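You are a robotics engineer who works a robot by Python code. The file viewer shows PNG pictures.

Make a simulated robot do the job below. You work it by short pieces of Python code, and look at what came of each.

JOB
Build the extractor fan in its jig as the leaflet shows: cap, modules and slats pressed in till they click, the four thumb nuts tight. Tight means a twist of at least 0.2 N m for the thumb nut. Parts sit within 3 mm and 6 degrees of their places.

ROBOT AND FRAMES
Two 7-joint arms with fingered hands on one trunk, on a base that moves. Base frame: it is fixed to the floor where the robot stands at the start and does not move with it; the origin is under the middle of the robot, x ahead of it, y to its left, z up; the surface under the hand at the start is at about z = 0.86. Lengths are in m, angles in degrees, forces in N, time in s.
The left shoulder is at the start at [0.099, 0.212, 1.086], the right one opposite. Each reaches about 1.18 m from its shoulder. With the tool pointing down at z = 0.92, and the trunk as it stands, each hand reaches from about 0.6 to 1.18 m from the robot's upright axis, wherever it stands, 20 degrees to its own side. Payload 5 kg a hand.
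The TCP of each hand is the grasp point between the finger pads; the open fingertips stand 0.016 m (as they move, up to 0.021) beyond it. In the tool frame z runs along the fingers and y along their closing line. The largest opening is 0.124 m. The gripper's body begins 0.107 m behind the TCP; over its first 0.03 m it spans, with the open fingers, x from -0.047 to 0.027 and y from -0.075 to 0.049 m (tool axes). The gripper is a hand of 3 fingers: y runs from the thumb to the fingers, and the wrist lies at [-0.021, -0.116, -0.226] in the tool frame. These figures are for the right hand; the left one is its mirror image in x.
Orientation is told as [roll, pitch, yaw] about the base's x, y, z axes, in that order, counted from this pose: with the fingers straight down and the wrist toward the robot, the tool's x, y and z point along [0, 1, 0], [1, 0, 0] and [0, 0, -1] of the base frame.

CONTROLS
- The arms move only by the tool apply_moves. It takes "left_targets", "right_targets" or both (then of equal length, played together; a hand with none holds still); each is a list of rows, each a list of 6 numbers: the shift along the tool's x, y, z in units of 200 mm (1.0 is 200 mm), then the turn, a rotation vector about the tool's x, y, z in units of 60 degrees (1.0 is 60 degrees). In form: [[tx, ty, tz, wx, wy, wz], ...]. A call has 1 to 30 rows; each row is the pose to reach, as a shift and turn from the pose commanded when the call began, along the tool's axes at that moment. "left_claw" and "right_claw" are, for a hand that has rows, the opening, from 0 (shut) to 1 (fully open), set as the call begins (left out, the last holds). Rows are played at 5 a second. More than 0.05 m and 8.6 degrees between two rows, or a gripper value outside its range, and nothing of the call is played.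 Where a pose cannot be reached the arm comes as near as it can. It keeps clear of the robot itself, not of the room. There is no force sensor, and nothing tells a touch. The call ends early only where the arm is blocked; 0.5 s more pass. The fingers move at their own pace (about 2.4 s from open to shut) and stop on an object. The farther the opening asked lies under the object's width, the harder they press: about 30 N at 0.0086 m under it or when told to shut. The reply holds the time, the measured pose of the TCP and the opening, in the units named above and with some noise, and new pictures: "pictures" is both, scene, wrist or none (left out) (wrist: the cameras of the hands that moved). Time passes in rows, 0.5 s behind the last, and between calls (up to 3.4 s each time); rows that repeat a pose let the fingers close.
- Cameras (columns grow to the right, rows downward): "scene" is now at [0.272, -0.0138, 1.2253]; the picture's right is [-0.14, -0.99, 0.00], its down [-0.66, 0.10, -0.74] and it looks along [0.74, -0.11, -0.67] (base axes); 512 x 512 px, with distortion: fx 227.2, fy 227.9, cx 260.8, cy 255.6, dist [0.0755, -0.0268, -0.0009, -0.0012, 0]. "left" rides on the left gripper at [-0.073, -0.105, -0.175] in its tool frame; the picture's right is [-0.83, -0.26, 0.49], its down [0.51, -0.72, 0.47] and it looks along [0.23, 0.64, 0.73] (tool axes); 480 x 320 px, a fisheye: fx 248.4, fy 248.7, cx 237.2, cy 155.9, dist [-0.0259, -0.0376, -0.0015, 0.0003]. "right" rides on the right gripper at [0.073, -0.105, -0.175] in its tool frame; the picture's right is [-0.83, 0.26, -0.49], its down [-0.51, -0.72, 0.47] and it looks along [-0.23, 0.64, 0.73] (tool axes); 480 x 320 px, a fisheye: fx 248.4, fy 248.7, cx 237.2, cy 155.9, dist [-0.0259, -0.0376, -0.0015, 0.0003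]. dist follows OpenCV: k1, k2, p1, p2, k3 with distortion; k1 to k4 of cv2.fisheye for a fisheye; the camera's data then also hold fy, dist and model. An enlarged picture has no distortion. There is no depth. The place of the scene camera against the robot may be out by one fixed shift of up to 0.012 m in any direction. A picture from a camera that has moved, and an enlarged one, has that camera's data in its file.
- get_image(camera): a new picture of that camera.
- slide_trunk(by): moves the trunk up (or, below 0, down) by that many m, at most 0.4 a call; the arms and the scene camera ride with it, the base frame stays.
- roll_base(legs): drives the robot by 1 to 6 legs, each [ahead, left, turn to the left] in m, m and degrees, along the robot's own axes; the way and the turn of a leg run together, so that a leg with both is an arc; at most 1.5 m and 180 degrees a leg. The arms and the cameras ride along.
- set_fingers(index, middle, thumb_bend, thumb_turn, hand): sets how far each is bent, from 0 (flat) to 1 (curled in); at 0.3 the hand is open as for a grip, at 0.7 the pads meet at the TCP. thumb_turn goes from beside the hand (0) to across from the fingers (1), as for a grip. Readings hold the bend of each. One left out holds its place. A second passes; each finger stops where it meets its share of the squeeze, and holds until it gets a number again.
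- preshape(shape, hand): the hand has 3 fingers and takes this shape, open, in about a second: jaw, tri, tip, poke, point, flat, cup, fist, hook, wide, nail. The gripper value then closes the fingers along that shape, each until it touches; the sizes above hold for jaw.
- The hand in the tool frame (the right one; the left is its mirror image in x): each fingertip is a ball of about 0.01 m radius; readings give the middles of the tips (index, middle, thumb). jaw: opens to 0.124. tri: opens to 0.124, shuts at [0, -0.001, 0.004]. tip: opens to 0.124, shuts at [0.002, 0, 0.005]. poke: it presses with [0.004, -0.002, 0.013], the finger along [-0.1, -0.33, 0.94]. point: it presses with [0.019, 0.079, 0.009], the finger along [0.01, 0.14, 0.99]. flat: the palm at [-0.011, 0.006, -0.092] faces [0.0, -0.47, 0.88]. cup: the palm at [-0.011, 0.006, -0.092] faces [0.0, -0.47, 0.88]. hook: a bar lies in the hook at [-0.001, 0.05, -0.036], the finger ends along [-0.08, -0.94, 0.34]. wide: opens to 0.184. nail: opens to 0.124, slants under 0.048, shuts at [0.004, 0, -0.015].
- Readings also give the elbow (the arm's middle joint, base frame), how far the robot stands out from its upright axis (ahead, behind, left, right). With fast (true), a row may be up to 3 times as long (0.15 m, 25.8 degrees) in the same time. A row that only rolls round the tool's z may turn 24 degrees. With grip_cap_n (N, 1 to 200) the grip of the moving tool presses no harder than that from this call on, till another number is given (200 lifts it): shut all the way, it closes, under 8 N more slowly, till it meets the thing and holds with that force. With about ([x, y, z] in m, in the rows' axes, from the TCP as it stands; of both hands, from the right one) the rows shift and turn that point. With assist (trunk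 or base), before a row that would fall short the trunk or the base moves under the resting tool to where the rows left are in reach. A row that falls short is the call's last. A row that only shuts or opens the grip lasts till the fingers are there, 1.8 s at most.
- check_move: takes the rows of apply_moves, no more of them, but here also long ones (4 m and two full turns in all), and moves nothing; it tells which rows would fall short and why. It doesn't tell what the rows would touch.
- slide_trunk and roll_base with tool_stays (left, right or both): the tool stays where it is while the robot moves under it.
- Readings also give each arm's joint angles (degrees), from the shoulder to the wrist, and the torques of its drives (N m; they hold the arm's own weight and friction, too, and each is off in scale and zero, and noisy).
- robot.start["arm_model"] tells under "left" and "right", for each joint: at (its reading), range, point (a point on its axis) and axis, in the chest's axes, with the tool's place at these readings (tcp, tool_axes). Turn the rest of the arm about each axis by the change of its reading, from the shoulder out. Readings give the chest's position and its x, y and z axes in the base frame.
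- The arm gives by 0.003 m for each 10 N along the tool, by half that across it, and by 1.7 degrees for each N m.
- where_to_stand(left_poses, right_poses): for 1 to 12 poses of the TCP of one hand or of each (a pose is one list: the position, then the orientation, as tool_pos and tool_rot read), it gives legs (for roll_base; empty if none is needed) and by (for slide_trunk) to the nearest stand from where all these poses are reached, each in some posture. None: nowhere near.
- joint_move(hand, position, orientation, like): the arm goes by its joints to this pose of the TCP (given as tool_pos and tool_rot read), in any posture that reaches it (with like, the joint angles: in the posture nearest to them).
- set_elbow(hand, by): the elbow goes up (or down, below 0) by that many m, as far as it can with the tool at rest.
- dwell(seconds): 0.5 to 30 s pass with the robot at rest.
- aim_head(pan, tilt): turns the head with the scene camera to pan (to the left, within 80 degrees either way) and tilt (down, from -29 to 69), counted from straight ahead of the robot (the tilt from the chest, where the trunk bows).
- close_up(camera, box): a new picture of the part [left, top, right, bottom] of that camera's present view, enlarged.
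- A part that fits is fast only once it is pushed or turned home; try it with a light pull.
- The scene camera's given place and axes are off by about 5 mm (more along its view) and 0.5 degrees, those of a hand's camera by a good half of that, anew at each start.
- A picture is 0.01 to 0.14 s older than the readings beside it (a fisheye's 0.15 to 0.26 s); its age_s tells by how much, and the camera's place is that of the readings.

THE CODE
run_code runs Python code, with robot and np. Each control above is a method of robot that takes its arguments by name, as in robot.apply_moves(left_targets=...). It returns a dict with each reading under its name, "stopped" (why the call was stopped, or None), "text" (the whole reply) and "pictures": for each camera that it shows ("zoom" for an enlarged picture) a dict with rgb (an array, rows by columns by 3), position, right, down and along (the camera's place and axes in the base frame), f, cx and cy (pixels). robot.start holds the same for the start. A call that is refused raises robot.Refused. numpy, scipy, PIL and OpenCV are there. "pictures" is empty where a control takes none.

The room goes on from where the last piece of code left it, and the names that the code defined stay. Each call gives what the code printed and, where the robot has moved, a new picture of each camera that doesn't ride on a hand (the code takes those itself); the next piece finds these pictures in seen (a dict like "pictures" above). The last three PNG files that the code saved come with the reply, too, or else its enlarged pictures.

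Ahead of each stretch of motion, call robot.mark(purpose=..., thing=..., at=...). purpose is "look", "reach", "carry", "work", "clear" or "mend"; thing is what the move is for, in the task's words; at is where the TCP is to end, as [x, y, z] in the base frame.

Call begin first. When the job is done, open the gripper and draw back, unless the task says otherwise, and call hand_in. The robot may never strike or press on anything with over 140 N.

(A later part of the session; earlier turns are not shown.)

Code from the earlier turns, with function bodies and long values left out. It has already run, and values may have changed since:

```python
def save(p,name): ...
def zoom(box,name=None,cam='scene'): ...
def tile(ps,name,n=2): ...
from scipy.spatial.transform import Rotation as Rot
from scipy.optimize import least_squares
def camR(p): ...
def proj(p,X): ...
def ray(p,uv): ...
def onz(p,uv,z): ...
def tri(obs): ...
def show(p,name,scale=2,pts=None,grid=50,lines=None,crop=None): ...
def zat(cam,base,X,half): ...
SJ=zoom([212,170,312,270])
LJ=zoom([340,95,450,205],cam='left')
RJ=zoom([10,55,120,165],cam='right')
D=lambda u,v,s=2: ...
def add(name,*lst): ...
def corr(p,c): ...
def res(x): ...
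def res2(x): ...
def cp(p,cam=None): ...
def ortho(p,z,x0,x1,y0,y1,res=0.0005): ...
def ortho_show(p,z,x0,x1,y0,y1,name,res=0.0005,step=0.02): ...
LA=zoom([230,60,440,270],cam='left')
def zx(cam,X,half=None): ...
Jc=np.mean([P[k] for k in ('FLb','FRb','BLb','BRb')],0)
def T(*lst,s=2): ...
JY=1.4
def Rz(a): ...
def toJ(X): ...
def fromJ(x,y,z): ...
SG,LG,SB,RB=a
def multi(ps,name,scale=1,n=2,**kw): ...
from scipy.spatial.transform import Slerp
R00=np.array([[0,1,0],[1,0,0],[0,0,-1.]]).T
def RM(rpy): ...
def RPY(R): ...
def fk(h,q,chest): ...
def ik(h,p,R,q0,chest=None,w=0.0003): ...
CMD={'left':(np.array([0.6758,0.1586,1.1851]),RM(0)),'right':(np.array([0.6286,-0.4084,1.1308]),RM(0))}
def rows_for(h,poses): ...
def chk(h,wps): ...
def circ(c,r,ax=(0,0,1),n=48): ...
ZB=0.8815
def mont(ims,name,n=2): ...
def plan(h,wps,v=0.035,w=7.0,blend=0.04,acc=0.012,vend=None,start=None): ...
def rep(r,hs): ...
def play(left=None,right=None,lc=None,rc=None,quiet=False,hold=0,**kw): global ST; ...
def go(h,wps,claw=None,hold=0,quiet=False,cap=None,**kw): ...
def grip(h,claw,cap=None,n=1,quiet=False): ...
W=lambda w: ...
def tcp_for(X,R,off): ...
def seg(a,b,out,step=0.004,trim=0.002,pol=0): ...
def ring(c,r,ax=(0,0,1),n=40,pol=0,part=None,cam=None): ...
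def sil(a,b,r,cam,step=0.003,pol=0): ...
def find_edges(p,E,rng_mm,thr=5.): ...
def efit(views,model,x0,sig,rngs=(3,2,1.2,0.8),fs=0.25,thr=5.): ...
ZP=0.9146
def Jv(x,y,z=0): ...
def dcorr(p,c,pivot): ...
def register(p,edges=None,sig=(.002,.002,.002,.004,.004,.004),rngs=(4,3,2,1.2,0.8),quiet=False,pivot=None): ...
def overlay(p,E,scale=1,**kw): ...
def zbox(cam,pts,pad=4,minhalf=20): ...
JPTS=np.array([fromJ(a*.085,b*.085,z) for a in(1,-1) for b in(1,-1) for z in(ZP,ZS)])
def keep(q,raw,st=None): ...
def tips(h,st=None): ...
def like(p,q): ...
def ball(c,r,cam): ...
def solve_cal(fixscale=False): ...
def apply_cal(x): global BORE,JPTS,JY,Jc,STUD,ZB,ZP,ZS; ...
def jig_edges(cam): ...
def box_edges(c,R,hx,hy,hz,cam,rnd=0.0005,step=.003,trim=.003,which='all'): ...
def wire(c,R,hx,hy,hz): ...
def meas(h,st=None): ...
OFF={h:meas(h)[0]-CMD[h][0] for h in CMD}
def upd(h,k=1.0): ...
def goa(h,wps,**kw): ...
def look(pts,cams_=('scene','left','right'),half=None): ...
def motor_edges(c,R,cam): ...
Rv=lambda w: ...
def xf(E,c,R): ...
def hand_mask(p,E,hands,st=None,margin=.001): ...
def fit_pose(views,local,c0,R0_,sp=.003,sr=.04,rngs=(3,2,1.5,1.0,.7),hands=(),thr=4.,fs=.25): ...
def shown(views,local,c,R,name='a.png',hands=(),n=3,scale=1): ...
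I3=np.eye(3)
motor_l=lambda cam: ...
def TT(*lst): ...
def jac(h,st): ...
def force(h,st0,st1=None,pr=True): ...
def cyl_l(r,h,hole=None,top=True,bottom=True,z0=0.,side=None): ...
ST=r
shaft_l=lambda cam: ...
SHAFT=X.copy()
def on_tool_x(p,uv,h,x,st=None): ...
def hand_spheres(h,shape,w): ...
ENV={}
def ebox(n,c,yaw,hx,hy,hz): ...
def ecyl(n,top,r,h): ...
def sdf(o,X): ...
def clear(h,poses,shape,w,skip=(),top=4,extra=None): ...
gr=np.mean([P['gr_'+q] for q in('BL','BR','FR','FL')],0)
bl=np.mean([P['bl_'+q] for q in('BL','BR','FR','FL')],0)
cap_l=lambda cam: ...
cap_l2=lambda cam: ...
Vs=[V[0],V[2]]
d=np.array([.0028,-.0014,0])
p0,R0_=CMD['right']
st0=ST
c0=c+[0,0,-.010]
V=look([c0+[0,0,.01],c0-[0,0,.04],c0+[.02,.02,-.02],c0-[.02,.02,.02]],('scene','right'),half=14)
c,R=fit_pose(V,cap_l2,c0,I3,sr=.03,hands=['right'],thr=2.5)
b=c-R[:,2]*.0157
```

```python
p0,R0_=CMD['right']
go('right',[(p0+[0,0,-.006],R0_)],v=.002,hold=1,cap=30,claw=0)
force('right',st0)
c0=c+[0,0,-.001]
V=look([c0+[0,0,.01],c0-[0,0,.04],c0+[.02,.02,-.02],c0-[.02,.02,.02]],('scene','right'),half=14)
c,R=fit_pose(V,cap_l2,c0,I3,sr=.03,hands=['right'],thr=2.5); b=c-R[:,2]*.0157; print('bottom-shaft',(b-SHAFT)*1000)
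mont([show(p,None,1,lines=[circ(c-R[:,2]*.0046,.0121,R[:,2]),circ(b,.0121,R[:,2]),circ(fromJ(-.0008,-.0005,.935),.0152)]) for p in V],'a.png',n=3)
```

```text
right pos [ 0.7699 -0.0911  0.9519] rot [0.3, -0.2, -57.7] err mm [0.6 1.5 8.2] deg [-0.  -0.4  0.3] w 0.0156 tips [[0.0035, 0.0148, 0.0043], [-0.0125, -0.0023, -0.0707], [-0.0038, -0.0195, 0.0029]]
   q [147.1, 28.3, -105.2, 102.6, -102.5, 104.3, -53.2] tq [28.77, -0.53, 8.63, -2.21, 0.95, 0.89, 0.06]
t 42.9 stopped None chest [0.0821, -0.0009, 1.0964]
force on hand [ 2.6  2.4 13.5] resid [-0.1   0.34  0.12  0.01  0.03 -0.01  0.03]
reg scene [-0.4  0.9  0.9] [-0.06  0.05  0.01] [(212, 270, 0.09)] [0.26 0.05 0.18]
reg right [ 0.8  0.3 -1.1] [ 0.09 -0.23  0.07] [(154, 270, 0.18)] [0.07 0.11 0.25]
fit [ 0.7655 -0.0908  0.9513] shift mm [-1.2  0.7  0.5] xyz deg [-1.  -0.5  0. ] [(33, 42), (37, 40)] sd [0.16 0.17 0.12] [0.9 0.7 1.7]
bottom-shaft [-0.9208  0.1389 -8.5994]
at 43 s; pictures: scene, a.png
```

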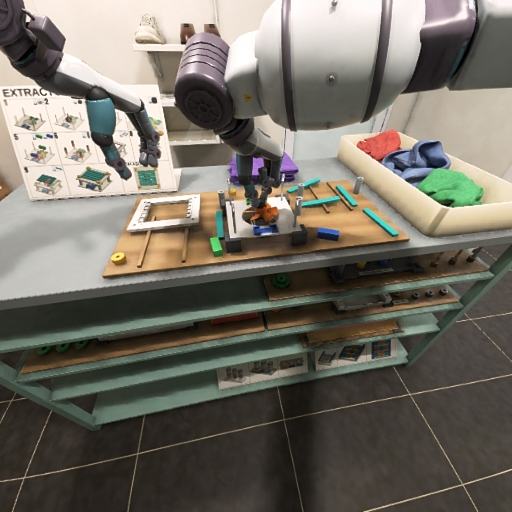

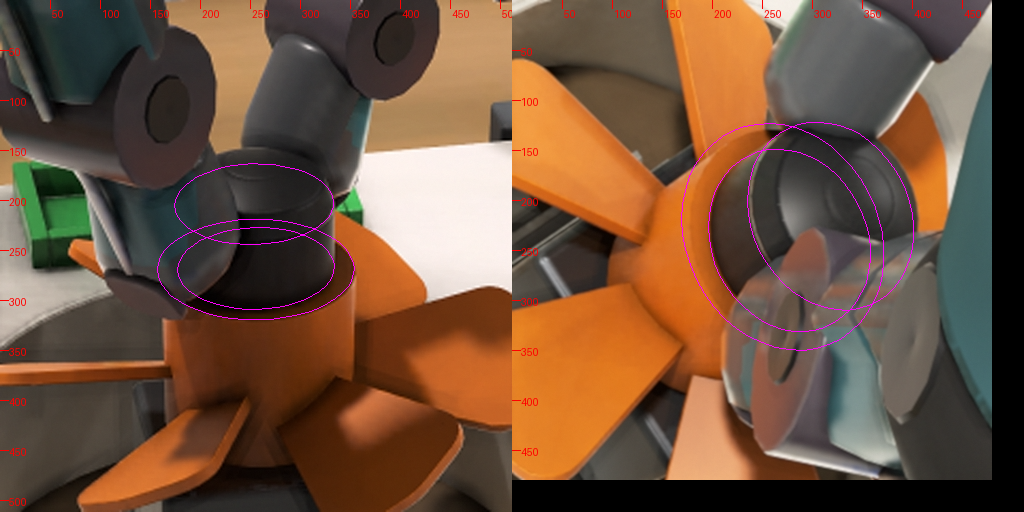

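```python
p0,R0_=CMD['right']; cS=c.copy(); Vprev=V
go('right',[(p0+[0,0,.012],R0_)],v=.004,hold=2,cap=18)
force('right',st0)
c0=c+[0,0,.002]
V=look([cS+[0,0,.011],cS-[0,0,.04],cS+[.02,.02,-.02],cS-[.02,.02,.02]],('scene','right'),half=14)
c,R=fit_pose(V,cap_l2,c0,I3,sr=.03,hands=['right'],thr=2.5); b=c-R[:,2]*.0157; print('bottom-shaft',(b-SHAFT)*1000)
mont([show(p,None,1,lines=[circ(c-R[:,2]*.0046,.0121,R[:,2]),circ(b,.0121,R[:,2]),circ(fromJ(-.0008,-.0005,.935),.0152)]) for p in V],'a.png',n=3)
```

```text
right pos [ 0.7673 -0.0925  0.9552] rot [-0.1, -0.1, -57.8] err mm [-2.   0.1 -0.5] deg [-0.1  0.   0.2] w 0.0179 tips [[0.0026, 0.0171, 0.005], [-0.0125, -0.0023, -0.0707], [0.0048, -0.0177, 0.0026]]
   q [147.3, 28.4, -105.0, 102.8, -102.0, 104.8, -53.3] tq [39.38, -1.68, 15.86, -5.48, -0.97, 1.1, 0.37]
t 44.3 stopped None chest [0.0826, -0.0005, 1.0964]
force on hand [ 0.5  0.2 -2.1] resid [-0.25 -0.43  0.08 -0.84  0.06  0.03  0.02]
reg scene [-0.5  0.8  1. ] [-0.05  0.04  0.01] [(216, 270, 0.09)] [0.26 0.05 0.18]
reg right [-0.9  0.1 -2.8] [ 0.11 -0.15  0.09] [(157, 270, 0.16)] [0.07 0.11 0.25]
fit [ 0.7664 -0.0913  0.9512] shift mm [ 0.8 -0.5 -2.2] xyz deg [ 0.2 -1.   0. ] [(36, 50), (28, 29)] sd [0.15 0.17 0.13] [0.9 0.6 1.7]
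bottom-shaft [ 0.0763 -0.0002 -8.7539]
at 44 s; pictures: scene, a.png
```

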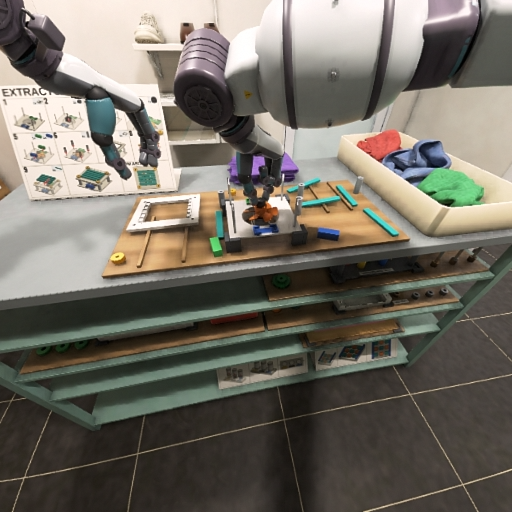

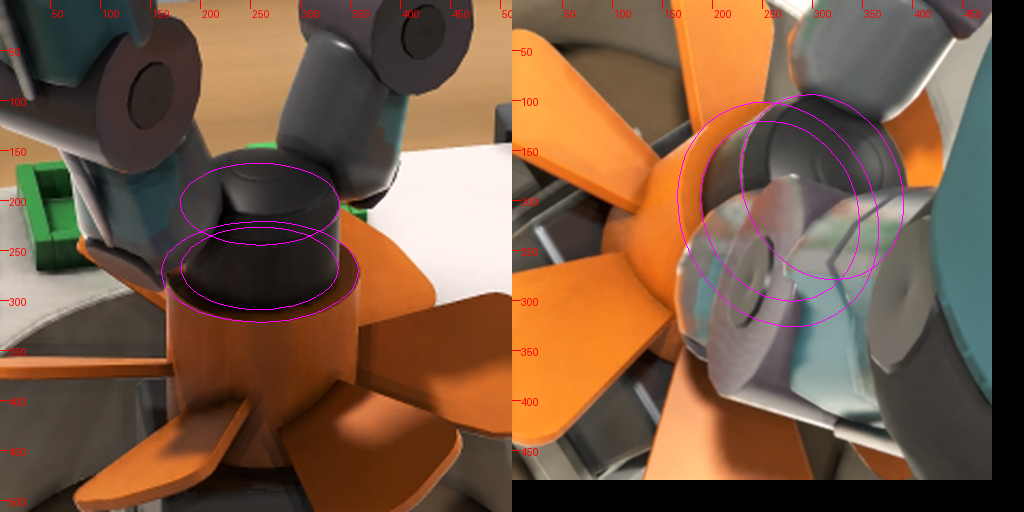

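```python
p0,R0_=CMD['right']
go('right',[(p0+[0.001,0,.003],R0_)],v=.002,hold=1)
force('right',st0)
V=look([cS+[0,0,.011],cS-[0,0,.04],cS+[.02,.02,-.02],cS-[.02,.02,.02]],('scene','right'),half=14)
c,R=fit_pose(V,cap_l2,c+[0,0,.001],I3,sr=.03,hands=['right'],thr=2.5); b=c-R[:,2]*.0157; print('bottom-shaft',(b-SHAFT)*1000)
mont([show(p,None,1,lines=[circ(c-R[:,2]*.0046,.0121,R[:,2]),circ(b,.0121,R[:,2]),circ(fromJ(-.0008,-.0005,.935),.0152)]) for p in V],'a.png',n=3)
```

```text
right pos [ 0.7691 -0.0928  0.9573] rot [0.0, -0.2, -57.9] err mm [-1.2 -0.2 -1.4] deg [-0.2 -0.1  0.1] w 0.0168 tips [[0.0026, 0.0171, 0.005], [-0.0125, -0.0023, -0.0707], [0.0048, -0.0177, 0.0026]]
   q [147.5, 28.2, -104.8, 102.4, -101.8, 105.0, -53.5] tq [39.17, -2.07, 15.34, -5.15, -1.17, 0.99, 0.36]
t 45.2 stopped None chest [0.0826, -0.0005, 1.0964]
force on hand [-0.3  0.2 -1.4] resid [-0.07 -0.88 -0.15 -0.29 -0.03  0.05 -0.02]
reg scene [-0.6  0.8  1. ] [-0.05  0.04  0.  ] [(208, 270, 0.09)] [0.26 0.05 0.18]
reg right [-1.7 -0.9 -3. ] [ 0.14 -0.11  0.06] [(163, 270, 0.18)] [0.07 0.11 0.25]
fit [ 0.7674 -0.0911  0.9546] shift mm [1.  0.2 2.4] xyz deg [ 0.1 -0.4  0. ] [(41, 50), (28, 29)] sd [0.14 0.17 0.12] [0.9 0.6 1.7]
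bottom-shaft [ 0.9311  0.1535 -5.3107]
at 45 s; pictures: scene, a.png
```

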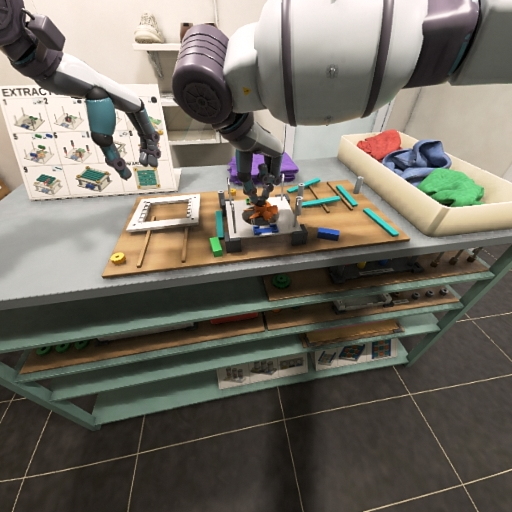

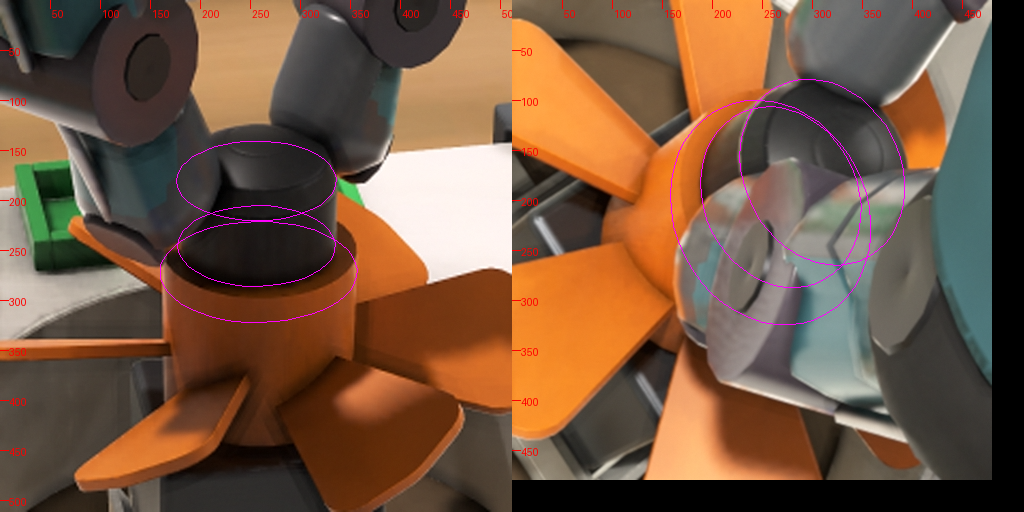

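```python
p0,R0_=CMD['right']
go('right',[(p0+[-0.001,0,-.0048],R0_)],v=.002,quiet=True)
robot.mark(purpose='clear',thing='cap',at=list(meas('right')[0]))
grip('right',W(.036))
V=look([cS+[0,0,.011],cS-[0,0,.04],cS+[.02,.02,-.02],cS-[.02,.02,.02]],('scene','right'),half=14)
c,R=fit_pose(V,cap_l2,cS,I3,sr=.03,hands=['right'],thr=2.5); b=c-R[:,2]*.0157; print('bottom-shaft',(b-SHAFT)*1000)
ecyl('cap',c,.012,.0157)
ql=register(zbox('left',JPTS)); qs=register(zbox('scene',JPTS))
a=like(zbox('left',[gr+[.06,0,0],gr-[.04,0,0]],pad=8),ql); b=like(zbox('scene',[gr+[.06,0,0],gr-[.04,0,0]],pad=8),qs); GV=[b,a]
mont([show(p,None,1,lines=wire([*gr[:2],ZB+.0093],Rz(10.1),.025,.01,.0093)) for p in GV],'a.png')
```

```text
right pos [ 0.7685 -0.0925  0.9536] rot [0.1, -0.1, -58.0] err mm [-0.8  0.1 -0.3] deg [-0.  -0.1  0. ] w 0.0351 tips [[0.0009, 0.0279, 0.0053], [-0.0117, -0.0048, -0.0582], [-0.0004, -0.0286, 0.0038]]
   q [147.2, 28.4, -105.0, 102.7, -102.1, 104.9, -53.2] tq [38.32, -1.74, 15.23, -5.37, -0.9, 0.8, 0.31]
t 48.0 stopped None chest [0.0825, -0.0005, 1.0964]
reg scene [-0.5  0.8  0.9] [-0.05  0.03  0.  ] [(202, 270, 0.08)] [0.27 0.05 0.18]
reg right [-1.  -1.6 -2.3] [ 0.12 -0.09 -0.03] [(150, 270, 0.18)] [0.07 0.11 0.26]
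fit [ 0.7669 -0.0909  0.9508] shift mm [ 1.4 -0.  -0.5] xyz deg [ 0.1 -0.6  0. ] [(52, 56), (49, 51)] sd [0.12 0.12 0.1 ] [0.7 0.5 1.7]
bottom-shaft [ 0.4778  0.4039 -9.1357]
reg left [0.2 1.8 0.5] [0.04 0.19 0.09] [(150, 270, 0.16)] [0.11 0.2  0.29]
reg scene [-0.5  0.8  0.9] [-0.05  0.03  0.01] [(203, 270, 0.09)] [0.27 0.05 0.18]
at 48 s; pictures: scene, a.png
```

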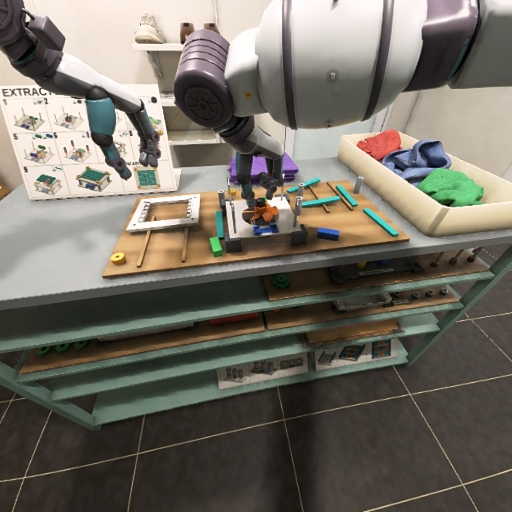

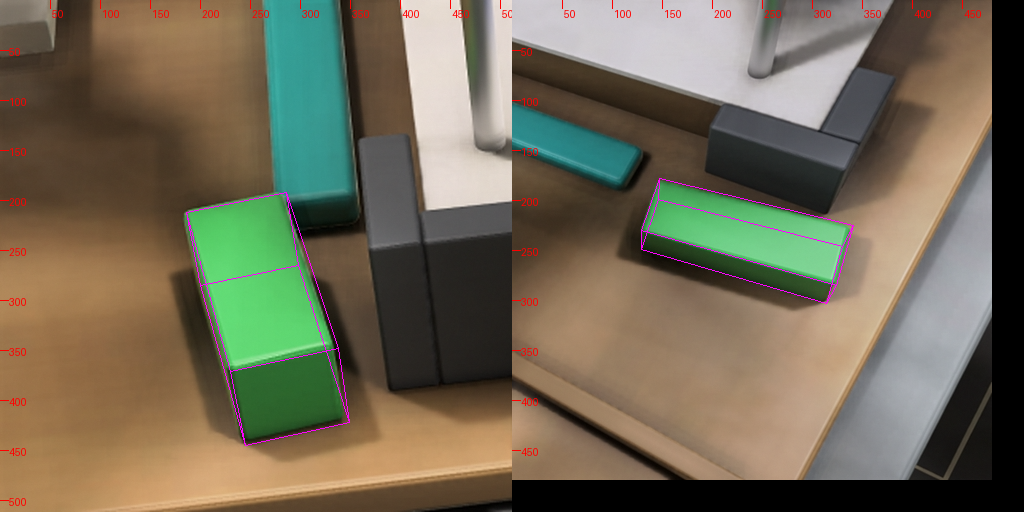

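```python
def box_l(hx,hy,hz,rnd=.001,which='sil'): return lambda cam:box_edges([0,0,0],I3,hx,hy,hz,cam,rnd=rnd,step=.002,which=which)
def fit_box(views,c0,R0_,h0,rnd=.001,sp=.003,sr=(.002,.002,.05),sh=.001,rngs=(3,2,1.2,.8),which='sil'):
    c=np.array(c0,float);R=R0_;h=np.array(h0,float); sg=np.r_[np.ones(3)*sp,np.ones(3)*sr,np.ones(3)*sh]; y=np.zeros(9)
    pose=lambda y:(np.array(c0)+y[:3]*sg[:3],Rv(y[3:6]*sg[3:6])@R0_,np.array(h0)+y[6:]*sg[6:])
    for rg in rngs:
        c,R,h=pose(y); Fd=[]
        for p in views:
            El=box_l(*h,rnd,which)(R.T@(p['position']-c)); u,n,w,m=find_edges(p,xf(El,c,R),rg,4.); k=w>0
            Fd.append((El[k,:3]-np.sign(El[k,6:9])*h,np.sign(El[k,6:9]),u[k],n[k],m[k]))
        def f(y):
            c,R,h=pose(y); r=np.concatenate([((proj(p,(F[0]+F[1]*h)@R.T+c)-F[2])*F[3]).sum(1)*F[4] for p,F in zip(views,Fd)]); cc=max(.25,rg/4)
            return np.r_[np.sign(r)*np.sqrt(np.log1p((r/cc)**2))*cc/.25*.6,y]
        y=least_squares(f,y,max_nfev=25).x
    c,R,h=pose(y); print('box',c,Rot.from_matrix(R).as_euler('xyz',degrees=True).round(1),'size mm',(2000*h).round(1)); return c,R,h
LGr=like(LG,register(LJ,quiet=True))
gc_,gR,gh=fit_box(GV+[LGr],[*gr[:2],ZB+.0093],Rz(10.1),[.025,.01,.0093])
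s0=np.array([.786,.0185,ZB+.004])
SV=[like(zbox('scene',[s0+[.07,0,0],s0-[.07,0,0]],pad=6),qs),like(zbox('left',[s0+[.07,0,0],s0-[.07,0,0]],pad=8),ql),like(LA,register(LJ,quiet=True))]
sc_,sR,sh_=fit_box(SV,s0,Rz(1.3),[.062,.008,.004],sh=.002,rngs=(4,3,2,1.2,.8))
mont([show(p,None,1,lines=wire(sc_,sR,*sh_)+wire(gc_,gR,*gh)) for p in SV],'a.png',n=3)
```

```text
box [0.6858 0.0254 0.8822] [0.  0.  9.9] size mm [50.9 20.5 20.7]
box [0.7866 0.0166 0.8775] [ 0.  -0.   1.5] size mm [124.7  18.2   5.8]
at 48 s; pictures: a.png
```

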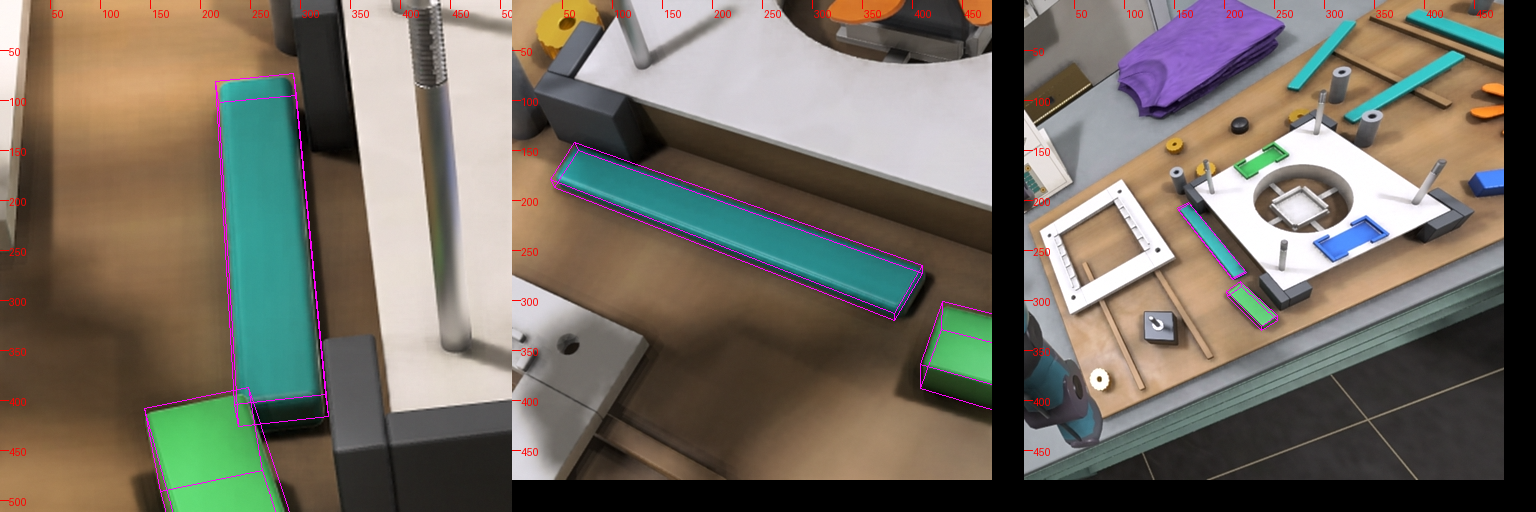

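```python
ebox('slatL',sc_,1.5,.062,.0085,.004); ebox('green',[*gc_[:2],ZB+.0095],9.9,.025,.01,.0095)
def tilt(yaw,ay=0,ax=0): return RM(yaw)@Rot.from_euler('xy',[ax,ay],degrees=True).as_matrix()
RG=tilt(9.9,-15); pinL=np.array([-.001,0,.0045]); pinR=np.array([.001,0,.0045])
gg=np.array([*gc_[:2],ZB+.015])+Rz(9.9)@[0,.002,0]; tg=gg-RG@pinL
print('pick',clear('left',[(tg+[0,0,z_],RG) for z_ in(0,.01,.03,.06)],'tip',.060,skip=['green']))
RGp=tilt(JY-90,-15); gp=fromJ(.0678+.002,0,ZP+.015); tgp=gp-RGp@pinL
print('place',clear('left',[(tgp+[0,0,z_],RGp) for z_ in(0,.01,.03,.06)],'tip',.060))
print(chk('left',[(tg+[0,0,.05],RG),(tg,RG),(tg+[0,0,.14],RG),(tgp+[0,0,.12],RGp),(tgp,RGp)]))
# blue
Vb=[like(SB,register(SJ,quiet=True)),like(RB,register(RJ,quiet=True)),like(zbox('scene',[bl],minhalf=18),qs)]
bc,bR,bh=fit_box(Vb,[*bl[:2],ZB+.0095],Rz(63.9),[.025,.01,.0095]); YB=RPY(bR@R00)[2]-90
tb=np.array([*bc[:2],ZB+.015])-RM(YB)@pinR
print(YB,'blue',clear('right',[(tb+[0,0,z_],YB) for z_ in(0,.01,.03,.06)],'tip',.034,skip=['blue']))
```

```text
pick slatL 2.1 (row 0, [-0.002  0.04   0.005]); board 2.5 (row 0, [-0.    -0.044  0.011]); blky-11 18.9 (row 0, [-0.    -0.04   0.004]); blkx-11 23.3 (row 0, [-0.    -0.04   0.004])
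place plate 2.5 (row 0, [-0.    -0.044  0.011]); studBR 4.6 (row 0, [-0.006  0.055 -0.038]); studBL 9.6 (row 0, [-0.    -0.049 -0.024]); blkx11 16.3 (row 0, [-0.    -0.04   0.004])
left hand would fall short: row 4, 5 (row 4: the arm would meet the other arm; short by 0.183 m and 93.0 degrees; another posture of the arm reaches the last pose; with assist the robot looks for a place from which the rows are in reach)
left fingertips at the last pose, as now bent (base frame): [[0.83, -0.124, 0.924], [0.854, -0.123, 0.917], [0.837, -0.056, 0.922]]
box [ 0.6922 -0.248   0.8817] [ 0.  -0.  64.5] size mm [50.3 20.6 21.2]
-25.48717996431391 blue board 2.5 (row 0, [ 0.    -0.031  0.011]); blky-1-1 33.0 (row 0, [ 0.    -0.039 -0.024]); blkx-1-1 39.0 (row 0, [ 0.    -0.039 -0.024]); plate 48.5 (row 0, [ 0.    -0.039 -0.024])
at 48 s; pictures: scene, 363_zoom.png
```

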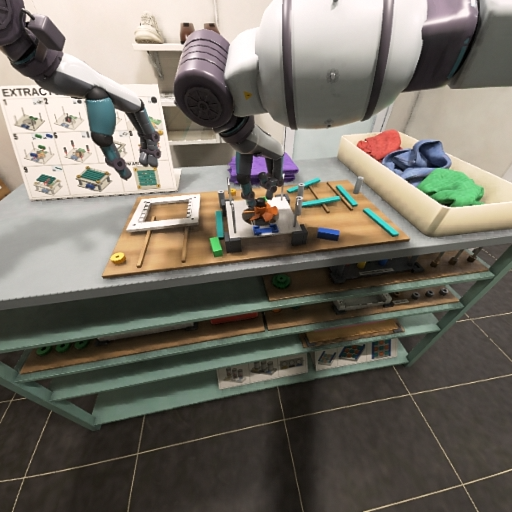

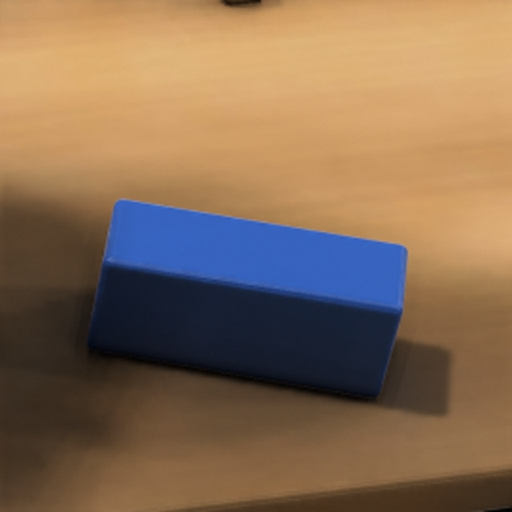

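```python
RG=tilt(9.9,-20); gg=np.array([*gc_[:2],ZB+.015])+Rz(9.9)@[0,.002,0]; tg=gg-RG@pinL
robot.mark(purpose='reach',thing='green module',at=list(tg))
r=robot.preshape(shape='tip',hand='left'); ST=r
p0,R0_=CMD['right']
Rp=plan('right',[(p0+[0,0,.012],R0_,.008),([p0[0],p0[1],1.025],R0_),([tb[0],tb[1],1.0],YB),(tb+[0,0,.022],YB,.02)],blend=.04)
Lp=plan('left',[(tg+[0,.025,.09],RG),(tg+[0,0,.024],RG,.02)],blend=.04)
Lp=[CMD['left']]*max(0,len(Rp)-len(Lp)+1)+Lp
print(len(Rp),len(Lp),clear('right',Rp,'tip',.036,skip=['cap']),'|',clear('left',Lp,'tip',.07))
play(left=Lp,right=Rp,lc=W(.061),rc=W(.033),hold=1)
def handview(h,X,half=45): return cp(zbox(h,[X],minhalf=half))
a=handview('left',gc_,55); b=handview('right',bc,50)
mod_l=box_l(.025,.01,.01)
cg,Rg=fit_pose([a],mod_l,[*gc_[:2],ZB+.01],gR,sp=np.array([.003,.003,.0003]),sr=np.array([.001,.001,.02]),hands=['left'])
cb,Rb=fit_pose([b],mod_l,[*bc[:2],ZB+.01],bR,sp=np.array([.003,.003,.0003]),sr=np.array([.001,.001,.02]),hands=['right'])
mont([show(a,None,1,lines=wire(cg,Rg,.025,.01,.01)),show(b,None,1,lines=wire(cb,Rb,.025,.01,.01))],'a.png')
```

```text
14 15 studFR 13.3 (row 6, [ 0.    -0.032  0.011]); hub 14.3 (row 0, [ 0.    -0.03   0.006]); blue 15.2 (row 13, [ 0.    -0.028  0.004]); blades 20.4 (row 0, [ 0.    -0.032  0.011]) | green 18.2 (row 14, [-0.    -0.046  0.004]); slatL 20.7 (row 14, [-0.002  0.049  0.011]); blky-11 22.6 (row 14, [-0.    -0.046  0.004]); blkx-11 26.5 (row 14, [-0.    -0.046  0.004])
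left pos [0.6836 0.0272 0.9156] rot [-20.1, 0.0, 9.9] err mm [-1.5 -2.6 -0.1] deg [-0.1 -0.   0. ] w 0.0605 tips [[-0.0005, 0.0401, 0.0048], [0.0135, -0.0044, -0.0578], [0.0004, -0.0413, 0.0037]]
   q [107.3, 42.8, -63.7, 128.2, 49.5, -89.7, 92.0] tq [32.22, 4.79, 11.81, 3.0, -1.08, 0.57, 0.64]
right pos [ 0.6923 -0.2493  0.9152] rot [-0.1, -0.3, -25.4] err mm [ 0.6 -0.4  0.9] deg [-0.2 -0.2  0.1] w 0.0318 tips [[-0.0002, 0.0269, 0.0045], [-0.0126, -0.0047, -0.0562], [0.0001, -0.0276, 0.0028]]
   q [148.1, 58.7, -107.9, 126.2, -117.8, 85.9, -85.9] tq [26.98, -7.3, 14.56, -2.88, -1.14, 0.11, 0.37]
t 52.5 stopped None chest [0.0827, 0.0006, 1.0973]
fit [0.6874 0.0235 0.8829] shift mm [ 1.6 -1.9  0.1] xyz deg [ 0.   0.  10.1] [(58, 71)] sd [0.23 0.08 0.29] [0.1 0.1 0.3]
fit [ 0.6919 -0.2484  0.8829] shift mm [-0.2 -0.4  0.1] xyz deg [ 0.  -0.  64.7] [(45, 63)] sd [0.16 0.18 0.3 ] [0.1 0.1 0.4]
at 53 s; pictures: scene, a.png
```

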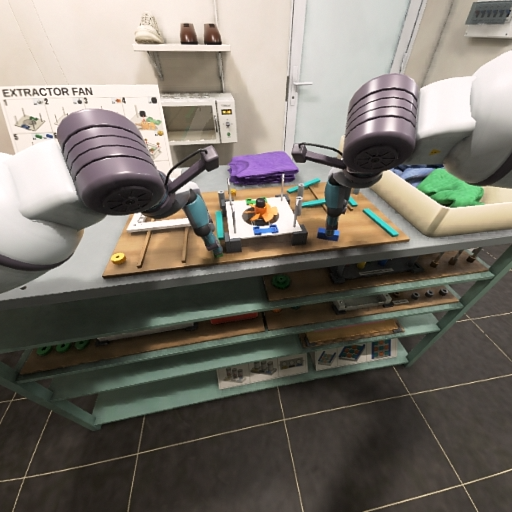

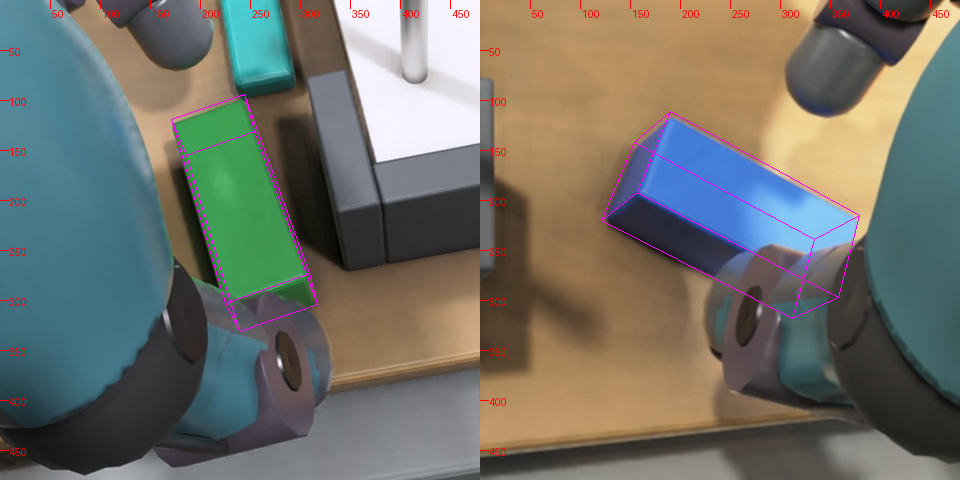

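```python
REG={}
def true_pose(h,edges=None,pts=None,quiet=False):
    j=zbox(h,JPTS if pts is None else pts); q=register(j,edges,quiet=quiet); REG[h]=q; x=q['reg']; pos,R=meas(h); dR=Rv(x[3:])
    tp=Jc+dR@(pos-Jc)+x[:3]
    if not quiet: print('  true-read mm',((tp-pos)*1000).round(1))
    return tp,dR@R
tl_,Rl_=true_pose('left'); tr_,Rr_=true_pose('right')
cg,Rg=fit_pose([like(a,REG['left'])],mod_l,[*gc_[:2],ZB+.01],gR,sp=np.array([.003,.003,.0003]),sr=np.array([.001,.001,.02]),hands=['left'])
cb,Rb=fit_pose([like(b,REG['right'])],mod_l,[*bc[:2],ZB+.01],bR,sp=np.array([.003,.003,.0003]),sr=np.array([.001,.001,.02]),hands=['right'])
mont([overlay(REG[h],jig_edges(REG[h]['position'])) for h in('left','right')],'a.png')
```

```text
reg left [ 0.2  1.9 -2.5] [-0.17  0.17 -0.01] [(177, 270, 0.2)] [0.16 0.08 0.2 ]
  true-read mm [ 0.3  2.  -2.6]
reg right [0.4 0.8 0. ] [0.33 0.04 0.02] [(170, 270, 0.16)] [0.12 0.06 0.16]
  true-read mm [ 0.5  0.7 -0.9]
fit [0.6861 0.0252 0.8828] shift mm [ 0.2 -0.2 -0. ] xyz deg [ 0.   0.  10.2] [(57, 70)] sd [0.23 0.08 0.29] [0.1 0.1 0.3]
fit [ 0.692  -0.2471  0.8829] shift mm [-0.2  0.9  0.1] xyz deg [ 0.  -0.  64.6] [(53, 63)] sd [0.15 0.18 0.3 ] [0.1 0.1 0.4]
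at 53 s; pictures: a.png
```

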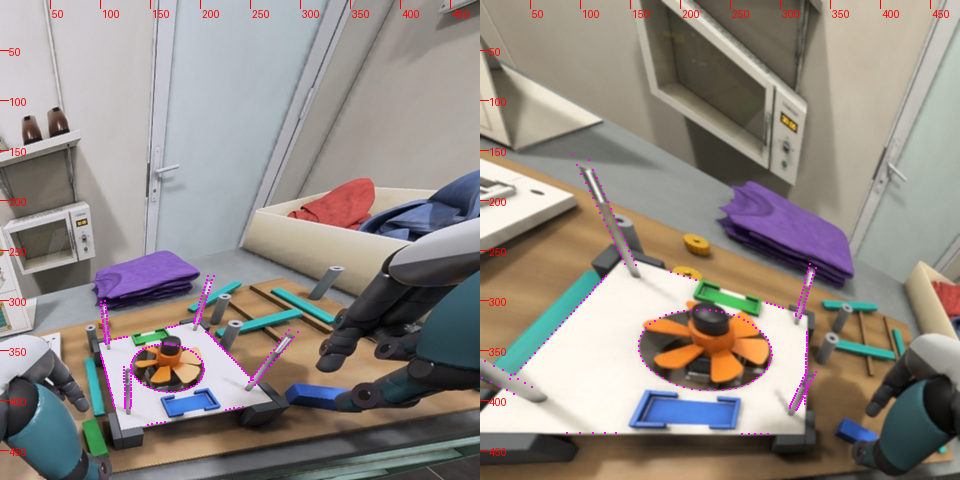

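```python
gg=np.array([*cg[:2],ZB+.0152])+Rz(10)@[-.0005,.0015,0]; tg=gg-RG@pinL; tb=np.array([*cb[:2],ZB+.0148])-RM(YB)@pinR
def approach(h,tgt,R,true,lead=.008,v=.007):
    p0,_=CMD[h]; d=tgt-true; return plan(h,[(p0+[d[0],d[1],-lead*np.sign(-d[2])],R),(p0+d,R)],v=v,blend=.003)
play(left=approach('left',tg,RG,tl_),right=approach('right',tb,RM(YB),tr_),hold=1)
tl_,Rl_=true_pose('left'); tr_,Rr_=true_pose('right'); print((tl_-tg)*1000,(tr_-tb)*1000)
a=like(handview('left',gc_,55),REG['left']); b=like(handview('right',bc,50),REG['right'])
mont([show(a,None,1,lines=wire(cg,Rg,.025,.01,.01)),show(b,None,1,lines=wire(cb,Rb,.025,.01,.01))],'a.png')
```

```text
left pos [0.6863 0.028  0.894 ] rot [-20.1, 0.0, 9.9] err mm [ 0.2 -1.6 -0.6] deg [-0.1 -0.   0. ] w 0.0605 tips [[-0.0005, 0.0401, 0.0048], [0.0135, -0.0044, -0.0578], [0.0004, -0.0413, 0.0037]]
   q [105.7, 43.4, -65.2, 128.1, 47.3, -87.8, 92.2] tq [32.59, 6.33, 12.91, 4.46, -1.07, 0.55, 0.64]
right pos [ 0.6906 -0.2471  0.8935] rot [-0.1, -0.3, -25.4] err mm [0.  1.2 1.4] deg [-0.2 -0.2  0.1] w 0.0318 tips [[-0.0002, 0.0269, 0.0045], [-0.0126, -0.0047, -0.0562], [0.0001, -0.0276, 0.0028]]
   q [146.0, 58.6, -108.7, 126.7, -120.3, 85.1, -84.5] tq [27.3, -7.57, 15.03, -2.67, -1.03, 0.08, 0.33]
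t 53.7 stopped None chest [0.0822, -0.0005, 1.0976]
reg left [-1.6  1.3 -0.5] [-0.21  0.15 -0.06] [(181, 270, 0.2)] [0.15 0.08 0.18]
  true-read mm [-1.5  1.3 -0.7]
reg right [-0.3 -0.7  1. ] [ 0.32 -0.01  0.11] [(180, 270, 0.11)] [0.12 0.05 0.14]
  true-read mm [-0.  -0.8  0.1]
[-0.1293  0.34    1.3609] [-0.9916  0.095   1.5108]
at 54 s; pictures: scene, a.png
```

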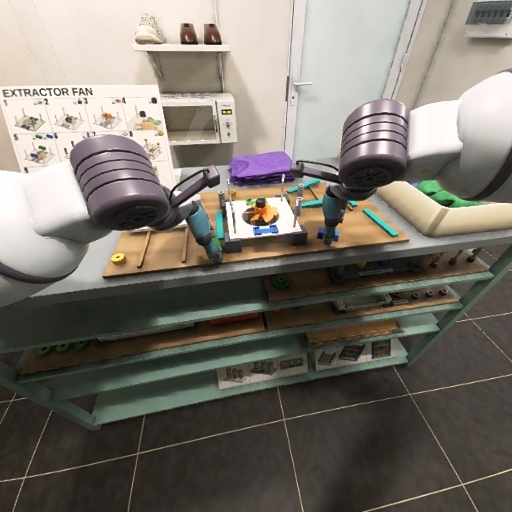

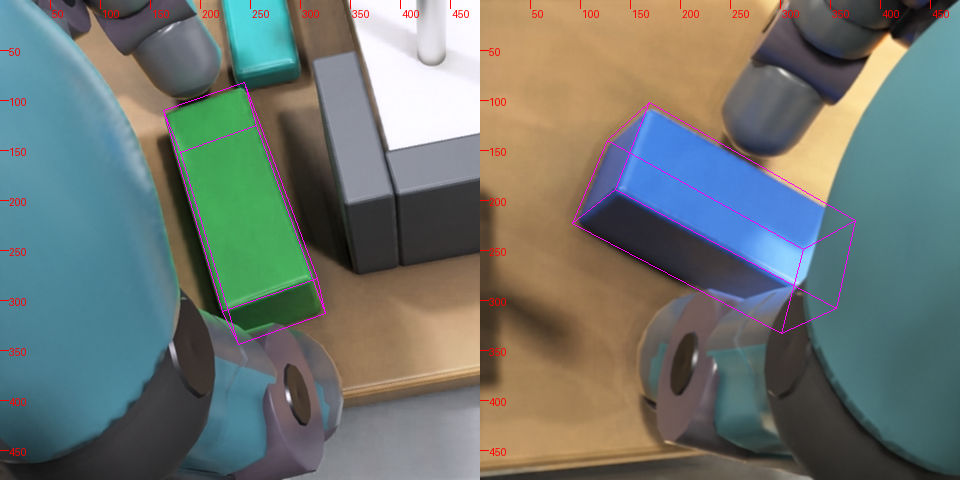

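```python
play(left=[(CMD['left'][0]+[0,0,-.0013],RG)]*4,right=[(CMD['right'][0]+[.0008,0,-.0013],RM(YB))]*4,lc=W(.040),rc=W(.010),grip_cap_n=18)
tl_,Rl_=true_pose('left'); tr_,Rr_=true_pose('right')
a=like(handview('left',gc_,55),REG['left']); b=like(handview('right',bc,50),REG['right'])
cg,Rg=fit_pose([a],mod_l,cg,Rg,sp=np.array([.003,.003,.0003]),sr=np.array([.001,.001,.03]),hands=['left'])
cb,Rb=fit_pose([b],mod_l,cb,Rb,sp=np.array([.003,.003,.0003]),sr=np.array([.001,.001,.03]),hands=['right'])
HOLD={'left':(Rl_.T@(cg-tl_),Rl_.T@Rg),'right':(Rr_.T@(cb-tr_),Rr_.T@Rb)}; print(HOLD['left'][0],HOLD['right'][0])
mont([show(a,None,1,lines=wire(cg,Rg,.025,.01,.01)),show(b,None,1,lines=wire(cb,Rb,.025,.01,.01))],'a.png')
```

```text
left pos [0.6868 0.0288 0.893 ] rot [-20.1, 0.0, 9.9] err mm [ 0.7 -0.8 -0.3] deg [-0.1 -0.  -0. ] w 0.0455 tips [[-0.0008, 0.0311, 0.005], [0.013, -0.0054, -0.0606], [-0.0002, -0.0327, 0.0029]]
   q [105.6, 43.4, -65.2, 128.0, 47.2, -87.7, 92.1] tq [32.57, 5.77, 12.87, 4.17, -1.11, 0.55, 0.61]
right pos [ 0.691  -0.2477  0.8911] rot [-0.1, -0.3, -25.4] err mm [-0.4  0.6  0.3] deg [-0.2 -0.2  0.1] w 0.0159 tips [[0.0018, 0.0165, 0.005], [-0.011, -0.0049, -0.0618], [0.0009, -0.0166, 0.0023]]
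   q [145.9, 58.6, -108.7, 126.7, -120.4, 85.0, -84.5] tq [27.39, -6.77, 14.92, -2.01, -1.05, 0.22, 0.29]
t 55.0 stopped None chest [0.0819, -0.0005, 1.0976]
reg left [ 1.   3.  -1.6] [-0.12  0.15 -0.07] [(179, 270, 0.18)] [0.15 0.08 0.18]
  true-read mm [ 1.2  3.  -1.6]
reg right [ 0.1  0.1 -0.9] [ 0.34 -0.01  0.08] [(181, 270, 0.13)] [0.12 0.05 0.14]
  true-read mm [ 0.3  0.1 -1.9]
fit [0.6849 0.0255 0.8828] shift mm [-1.2  0.4  0. ] xyz deg [ 0.   0.  10.3] [(39, 62)] sd [0.27 0.11 0.3 ] [0.1 0.1 0.4]
fit [ 0.691  -0.2465  0.8829] shift mm [-1.   0.6  0. ] xyz deg [ 0.  -0.  67.1] [(42, 54)] sd [0.18 0.2  0.3 ] [0.1 0.1 0.5]
[-0.0024 -0.004   0.01  ] [ 0.0008 -0.0007  0.0063]
at 55 s; pictures: scene, a.png
```

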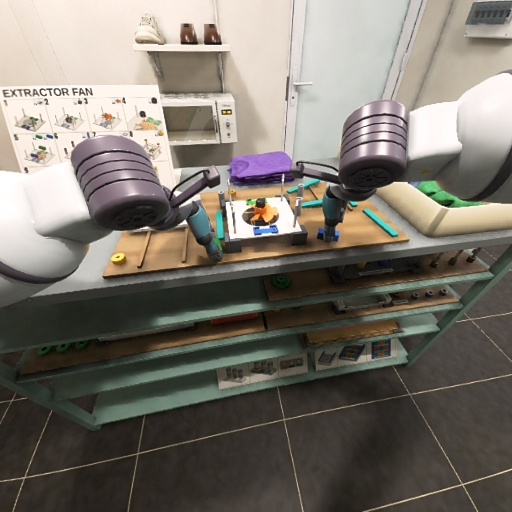

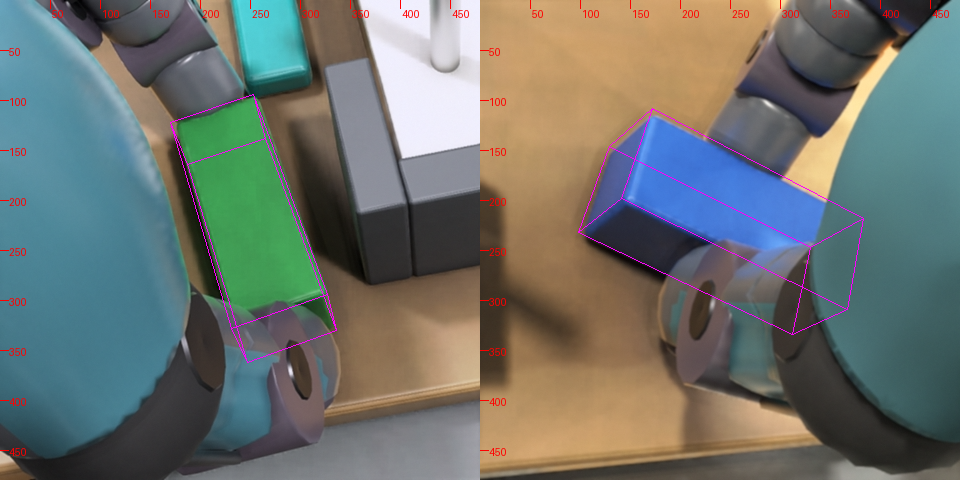

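```python
HOLD['left']=(np.array([-.002,-.0012,.0095]),HOLD['left'][1])
def place_pose(h,c,R):
    t,Rr=HOLD[h]; Rh=R@Rr.T; return np.array(c)-Rh@t,Rh
GS=fromJ(.0678,0,ZP+.0103); BS=fromJ(-.0678,0,ZP+.0103)
hp,hR=place_pose('left',GS+[0,0,.0095],Rz(JY-90)); print(hp,RPY(hR)); p0,R0_=CMD['left']
mid=Slerp([0,1],Rot.from_matrix([R0_,hR]))
OFF['left']=np.array([0,0,-.001])
pl=plan('left',[(p0+[0,.002,.025],R0_,.012),([p0[0],p0[1]+.005,1.02],mid(.15).as_matrix()),(np.r_[hp[:2],1.03]-OFF['left'],hR),(hp-OFF['left'],hR,.015)],blend=.04)
ENV.pop('green'); ex=np.array([[-.002,y,.012,.013] for y in(-.02,0,.02)])
print(len(pl),clear('left',pl,'tip',.05,extra=ex)); print(chk('left',pl[::3]+[pl[-1]]))
robot.mark(purpose='carry',thing='green module',at=list(hp-[0,0,.0095]))
play(left=pl,hold=2)
tl_,Rl_=true_pose('left'); c0=tl_+Rl_@HOLD['left'][0]
V=look([c0+Jv(a*.012,b*.032,z_) for a in(1,-1) for b in(1,-1) for z_ in(.012,-.022)],half=16)
def seat_lines(S): return wire([*S[:2],ZP+.0026],Rz(JY),.0131,.0283,.0026)[:1]
mont([show(p,None,1,lines=wire(c0,Rl_@HOLD['left'][1],.025,.01,.01)+seat_lines(GS)) for p in V],'a.png',n=3)
```

```text
[ 0.8403 -0.0904  0.9343] [-20.209    0.1402 -89.2068]
25 blky-11 4.5 (row 0, [-0.002 -0.02   0.012]); plate 5.4 (row 24, [-0.002  0.02   0.012]); board 7.0 (row 0, [-0.002 -0.02   0.012]); slatL 8.4 (row 0, [-0.002  0.02   0.012])
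every row is in reach
left fingertips at the last pose, as now bent (base frame): [[0.838, -0.123, 0.932], [0.873, -0.086, 0.989], [0.839, -0.059, 0.933]]
left pos [ 0.8399 -0.092   0.9365] rot [-20.0, 0.0, -89.0] err mm [-0.4 -1.6  1.2] deg [-0.1 -0.2  0.2] w 0.0436 tips [[-0.0008, 0.0311, 0.005], [0.0133, -0.0029, -0.0708], [-0.0002, -0.0333, 0.0032]]
   q [116.1, 8.4, -56.8, 51.9, 101.9, -95.2, -37.9] tq [49.23, 1.19, 8.99, 9.55, 1.45, 0.21, 0.67]
t 60.7 stopped None chest [0.0833, 0.0003, 1.0992]
reg left [-0.9 -0.  -2.2] [ 0.01  0.13 -0.01] [(193, 270, 0.18)] [0.08 0.08 0.24]
  true-read mm [-0.9 -0.  -2.4]
reg scene [-0.8  0.8  1.2] [-0.03  0.04  0.02] [(220, 270, 0.08)] [0.26 0.05 0.17]
reg left [-0.9 -0.  -2.2] [ 0.01  0.13 -0.01] [(194, 270, 0.18)] [0.08 0.08 0.24]
reg right [ 0.1  0.3 -0.8] [ 0.37 -0.11  0.07] [(172, 270, 0.16)] [0.13 0.06 0.15]
at 61 s; pictures: scene, a.png
```

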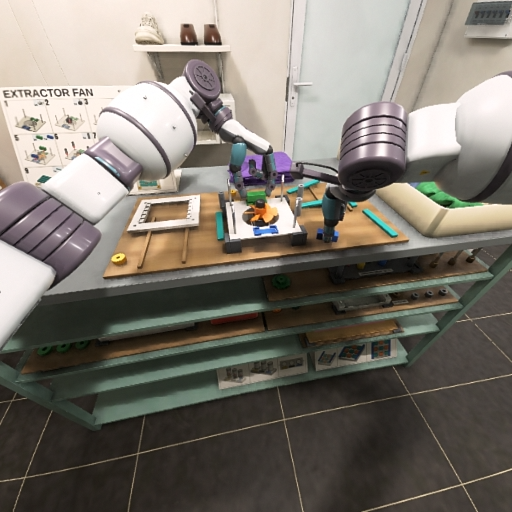

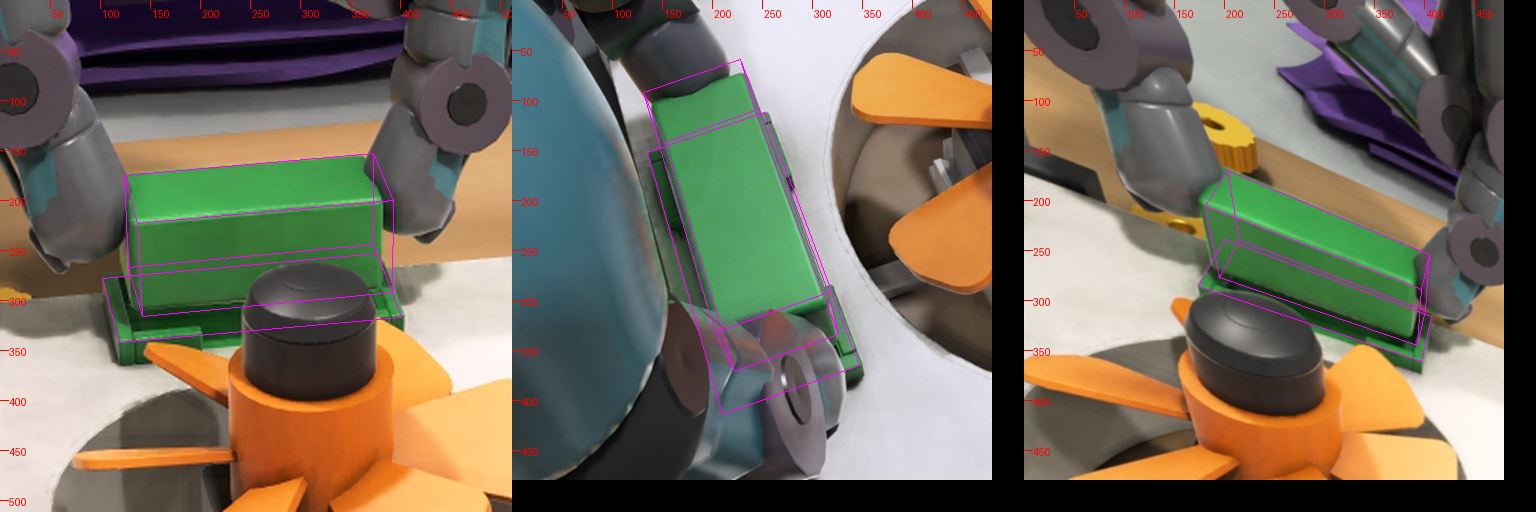

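```python
def mod_top(hx=.0248,hy=.0098,hz=.0095):
    return lambda cam:box_edges([0,0,0],I3,hx,hy,hz,cam,rnd=.001,step=.0015,which='all')
c,R,hh=fit_box(V,c0+[0,.002,0],Rl_@HOLD['left'][1],[.025,.01,.0095],sr=(.03,.03,.03),sh=.0005,which='all',rngs=(2,1.5,1,.7))
print(toJ(c)*1000,toJ(GS)*1000)
mont([show(p,None,1.5,lines=wire(c,R,*hh)+seat_lines(GS),grid=0) for p in V[:2]],'a.png',n=3)
```

```text
box [ 0.8345 -0.089   0.9263] [  1.3   0.3 -88.1] size mm [50.6 20.4 20.2]
[ 67.1981   0.2692 926.35  ] [ 67.8      0.     916.6116]
at 61 s; pictures: a.png
```

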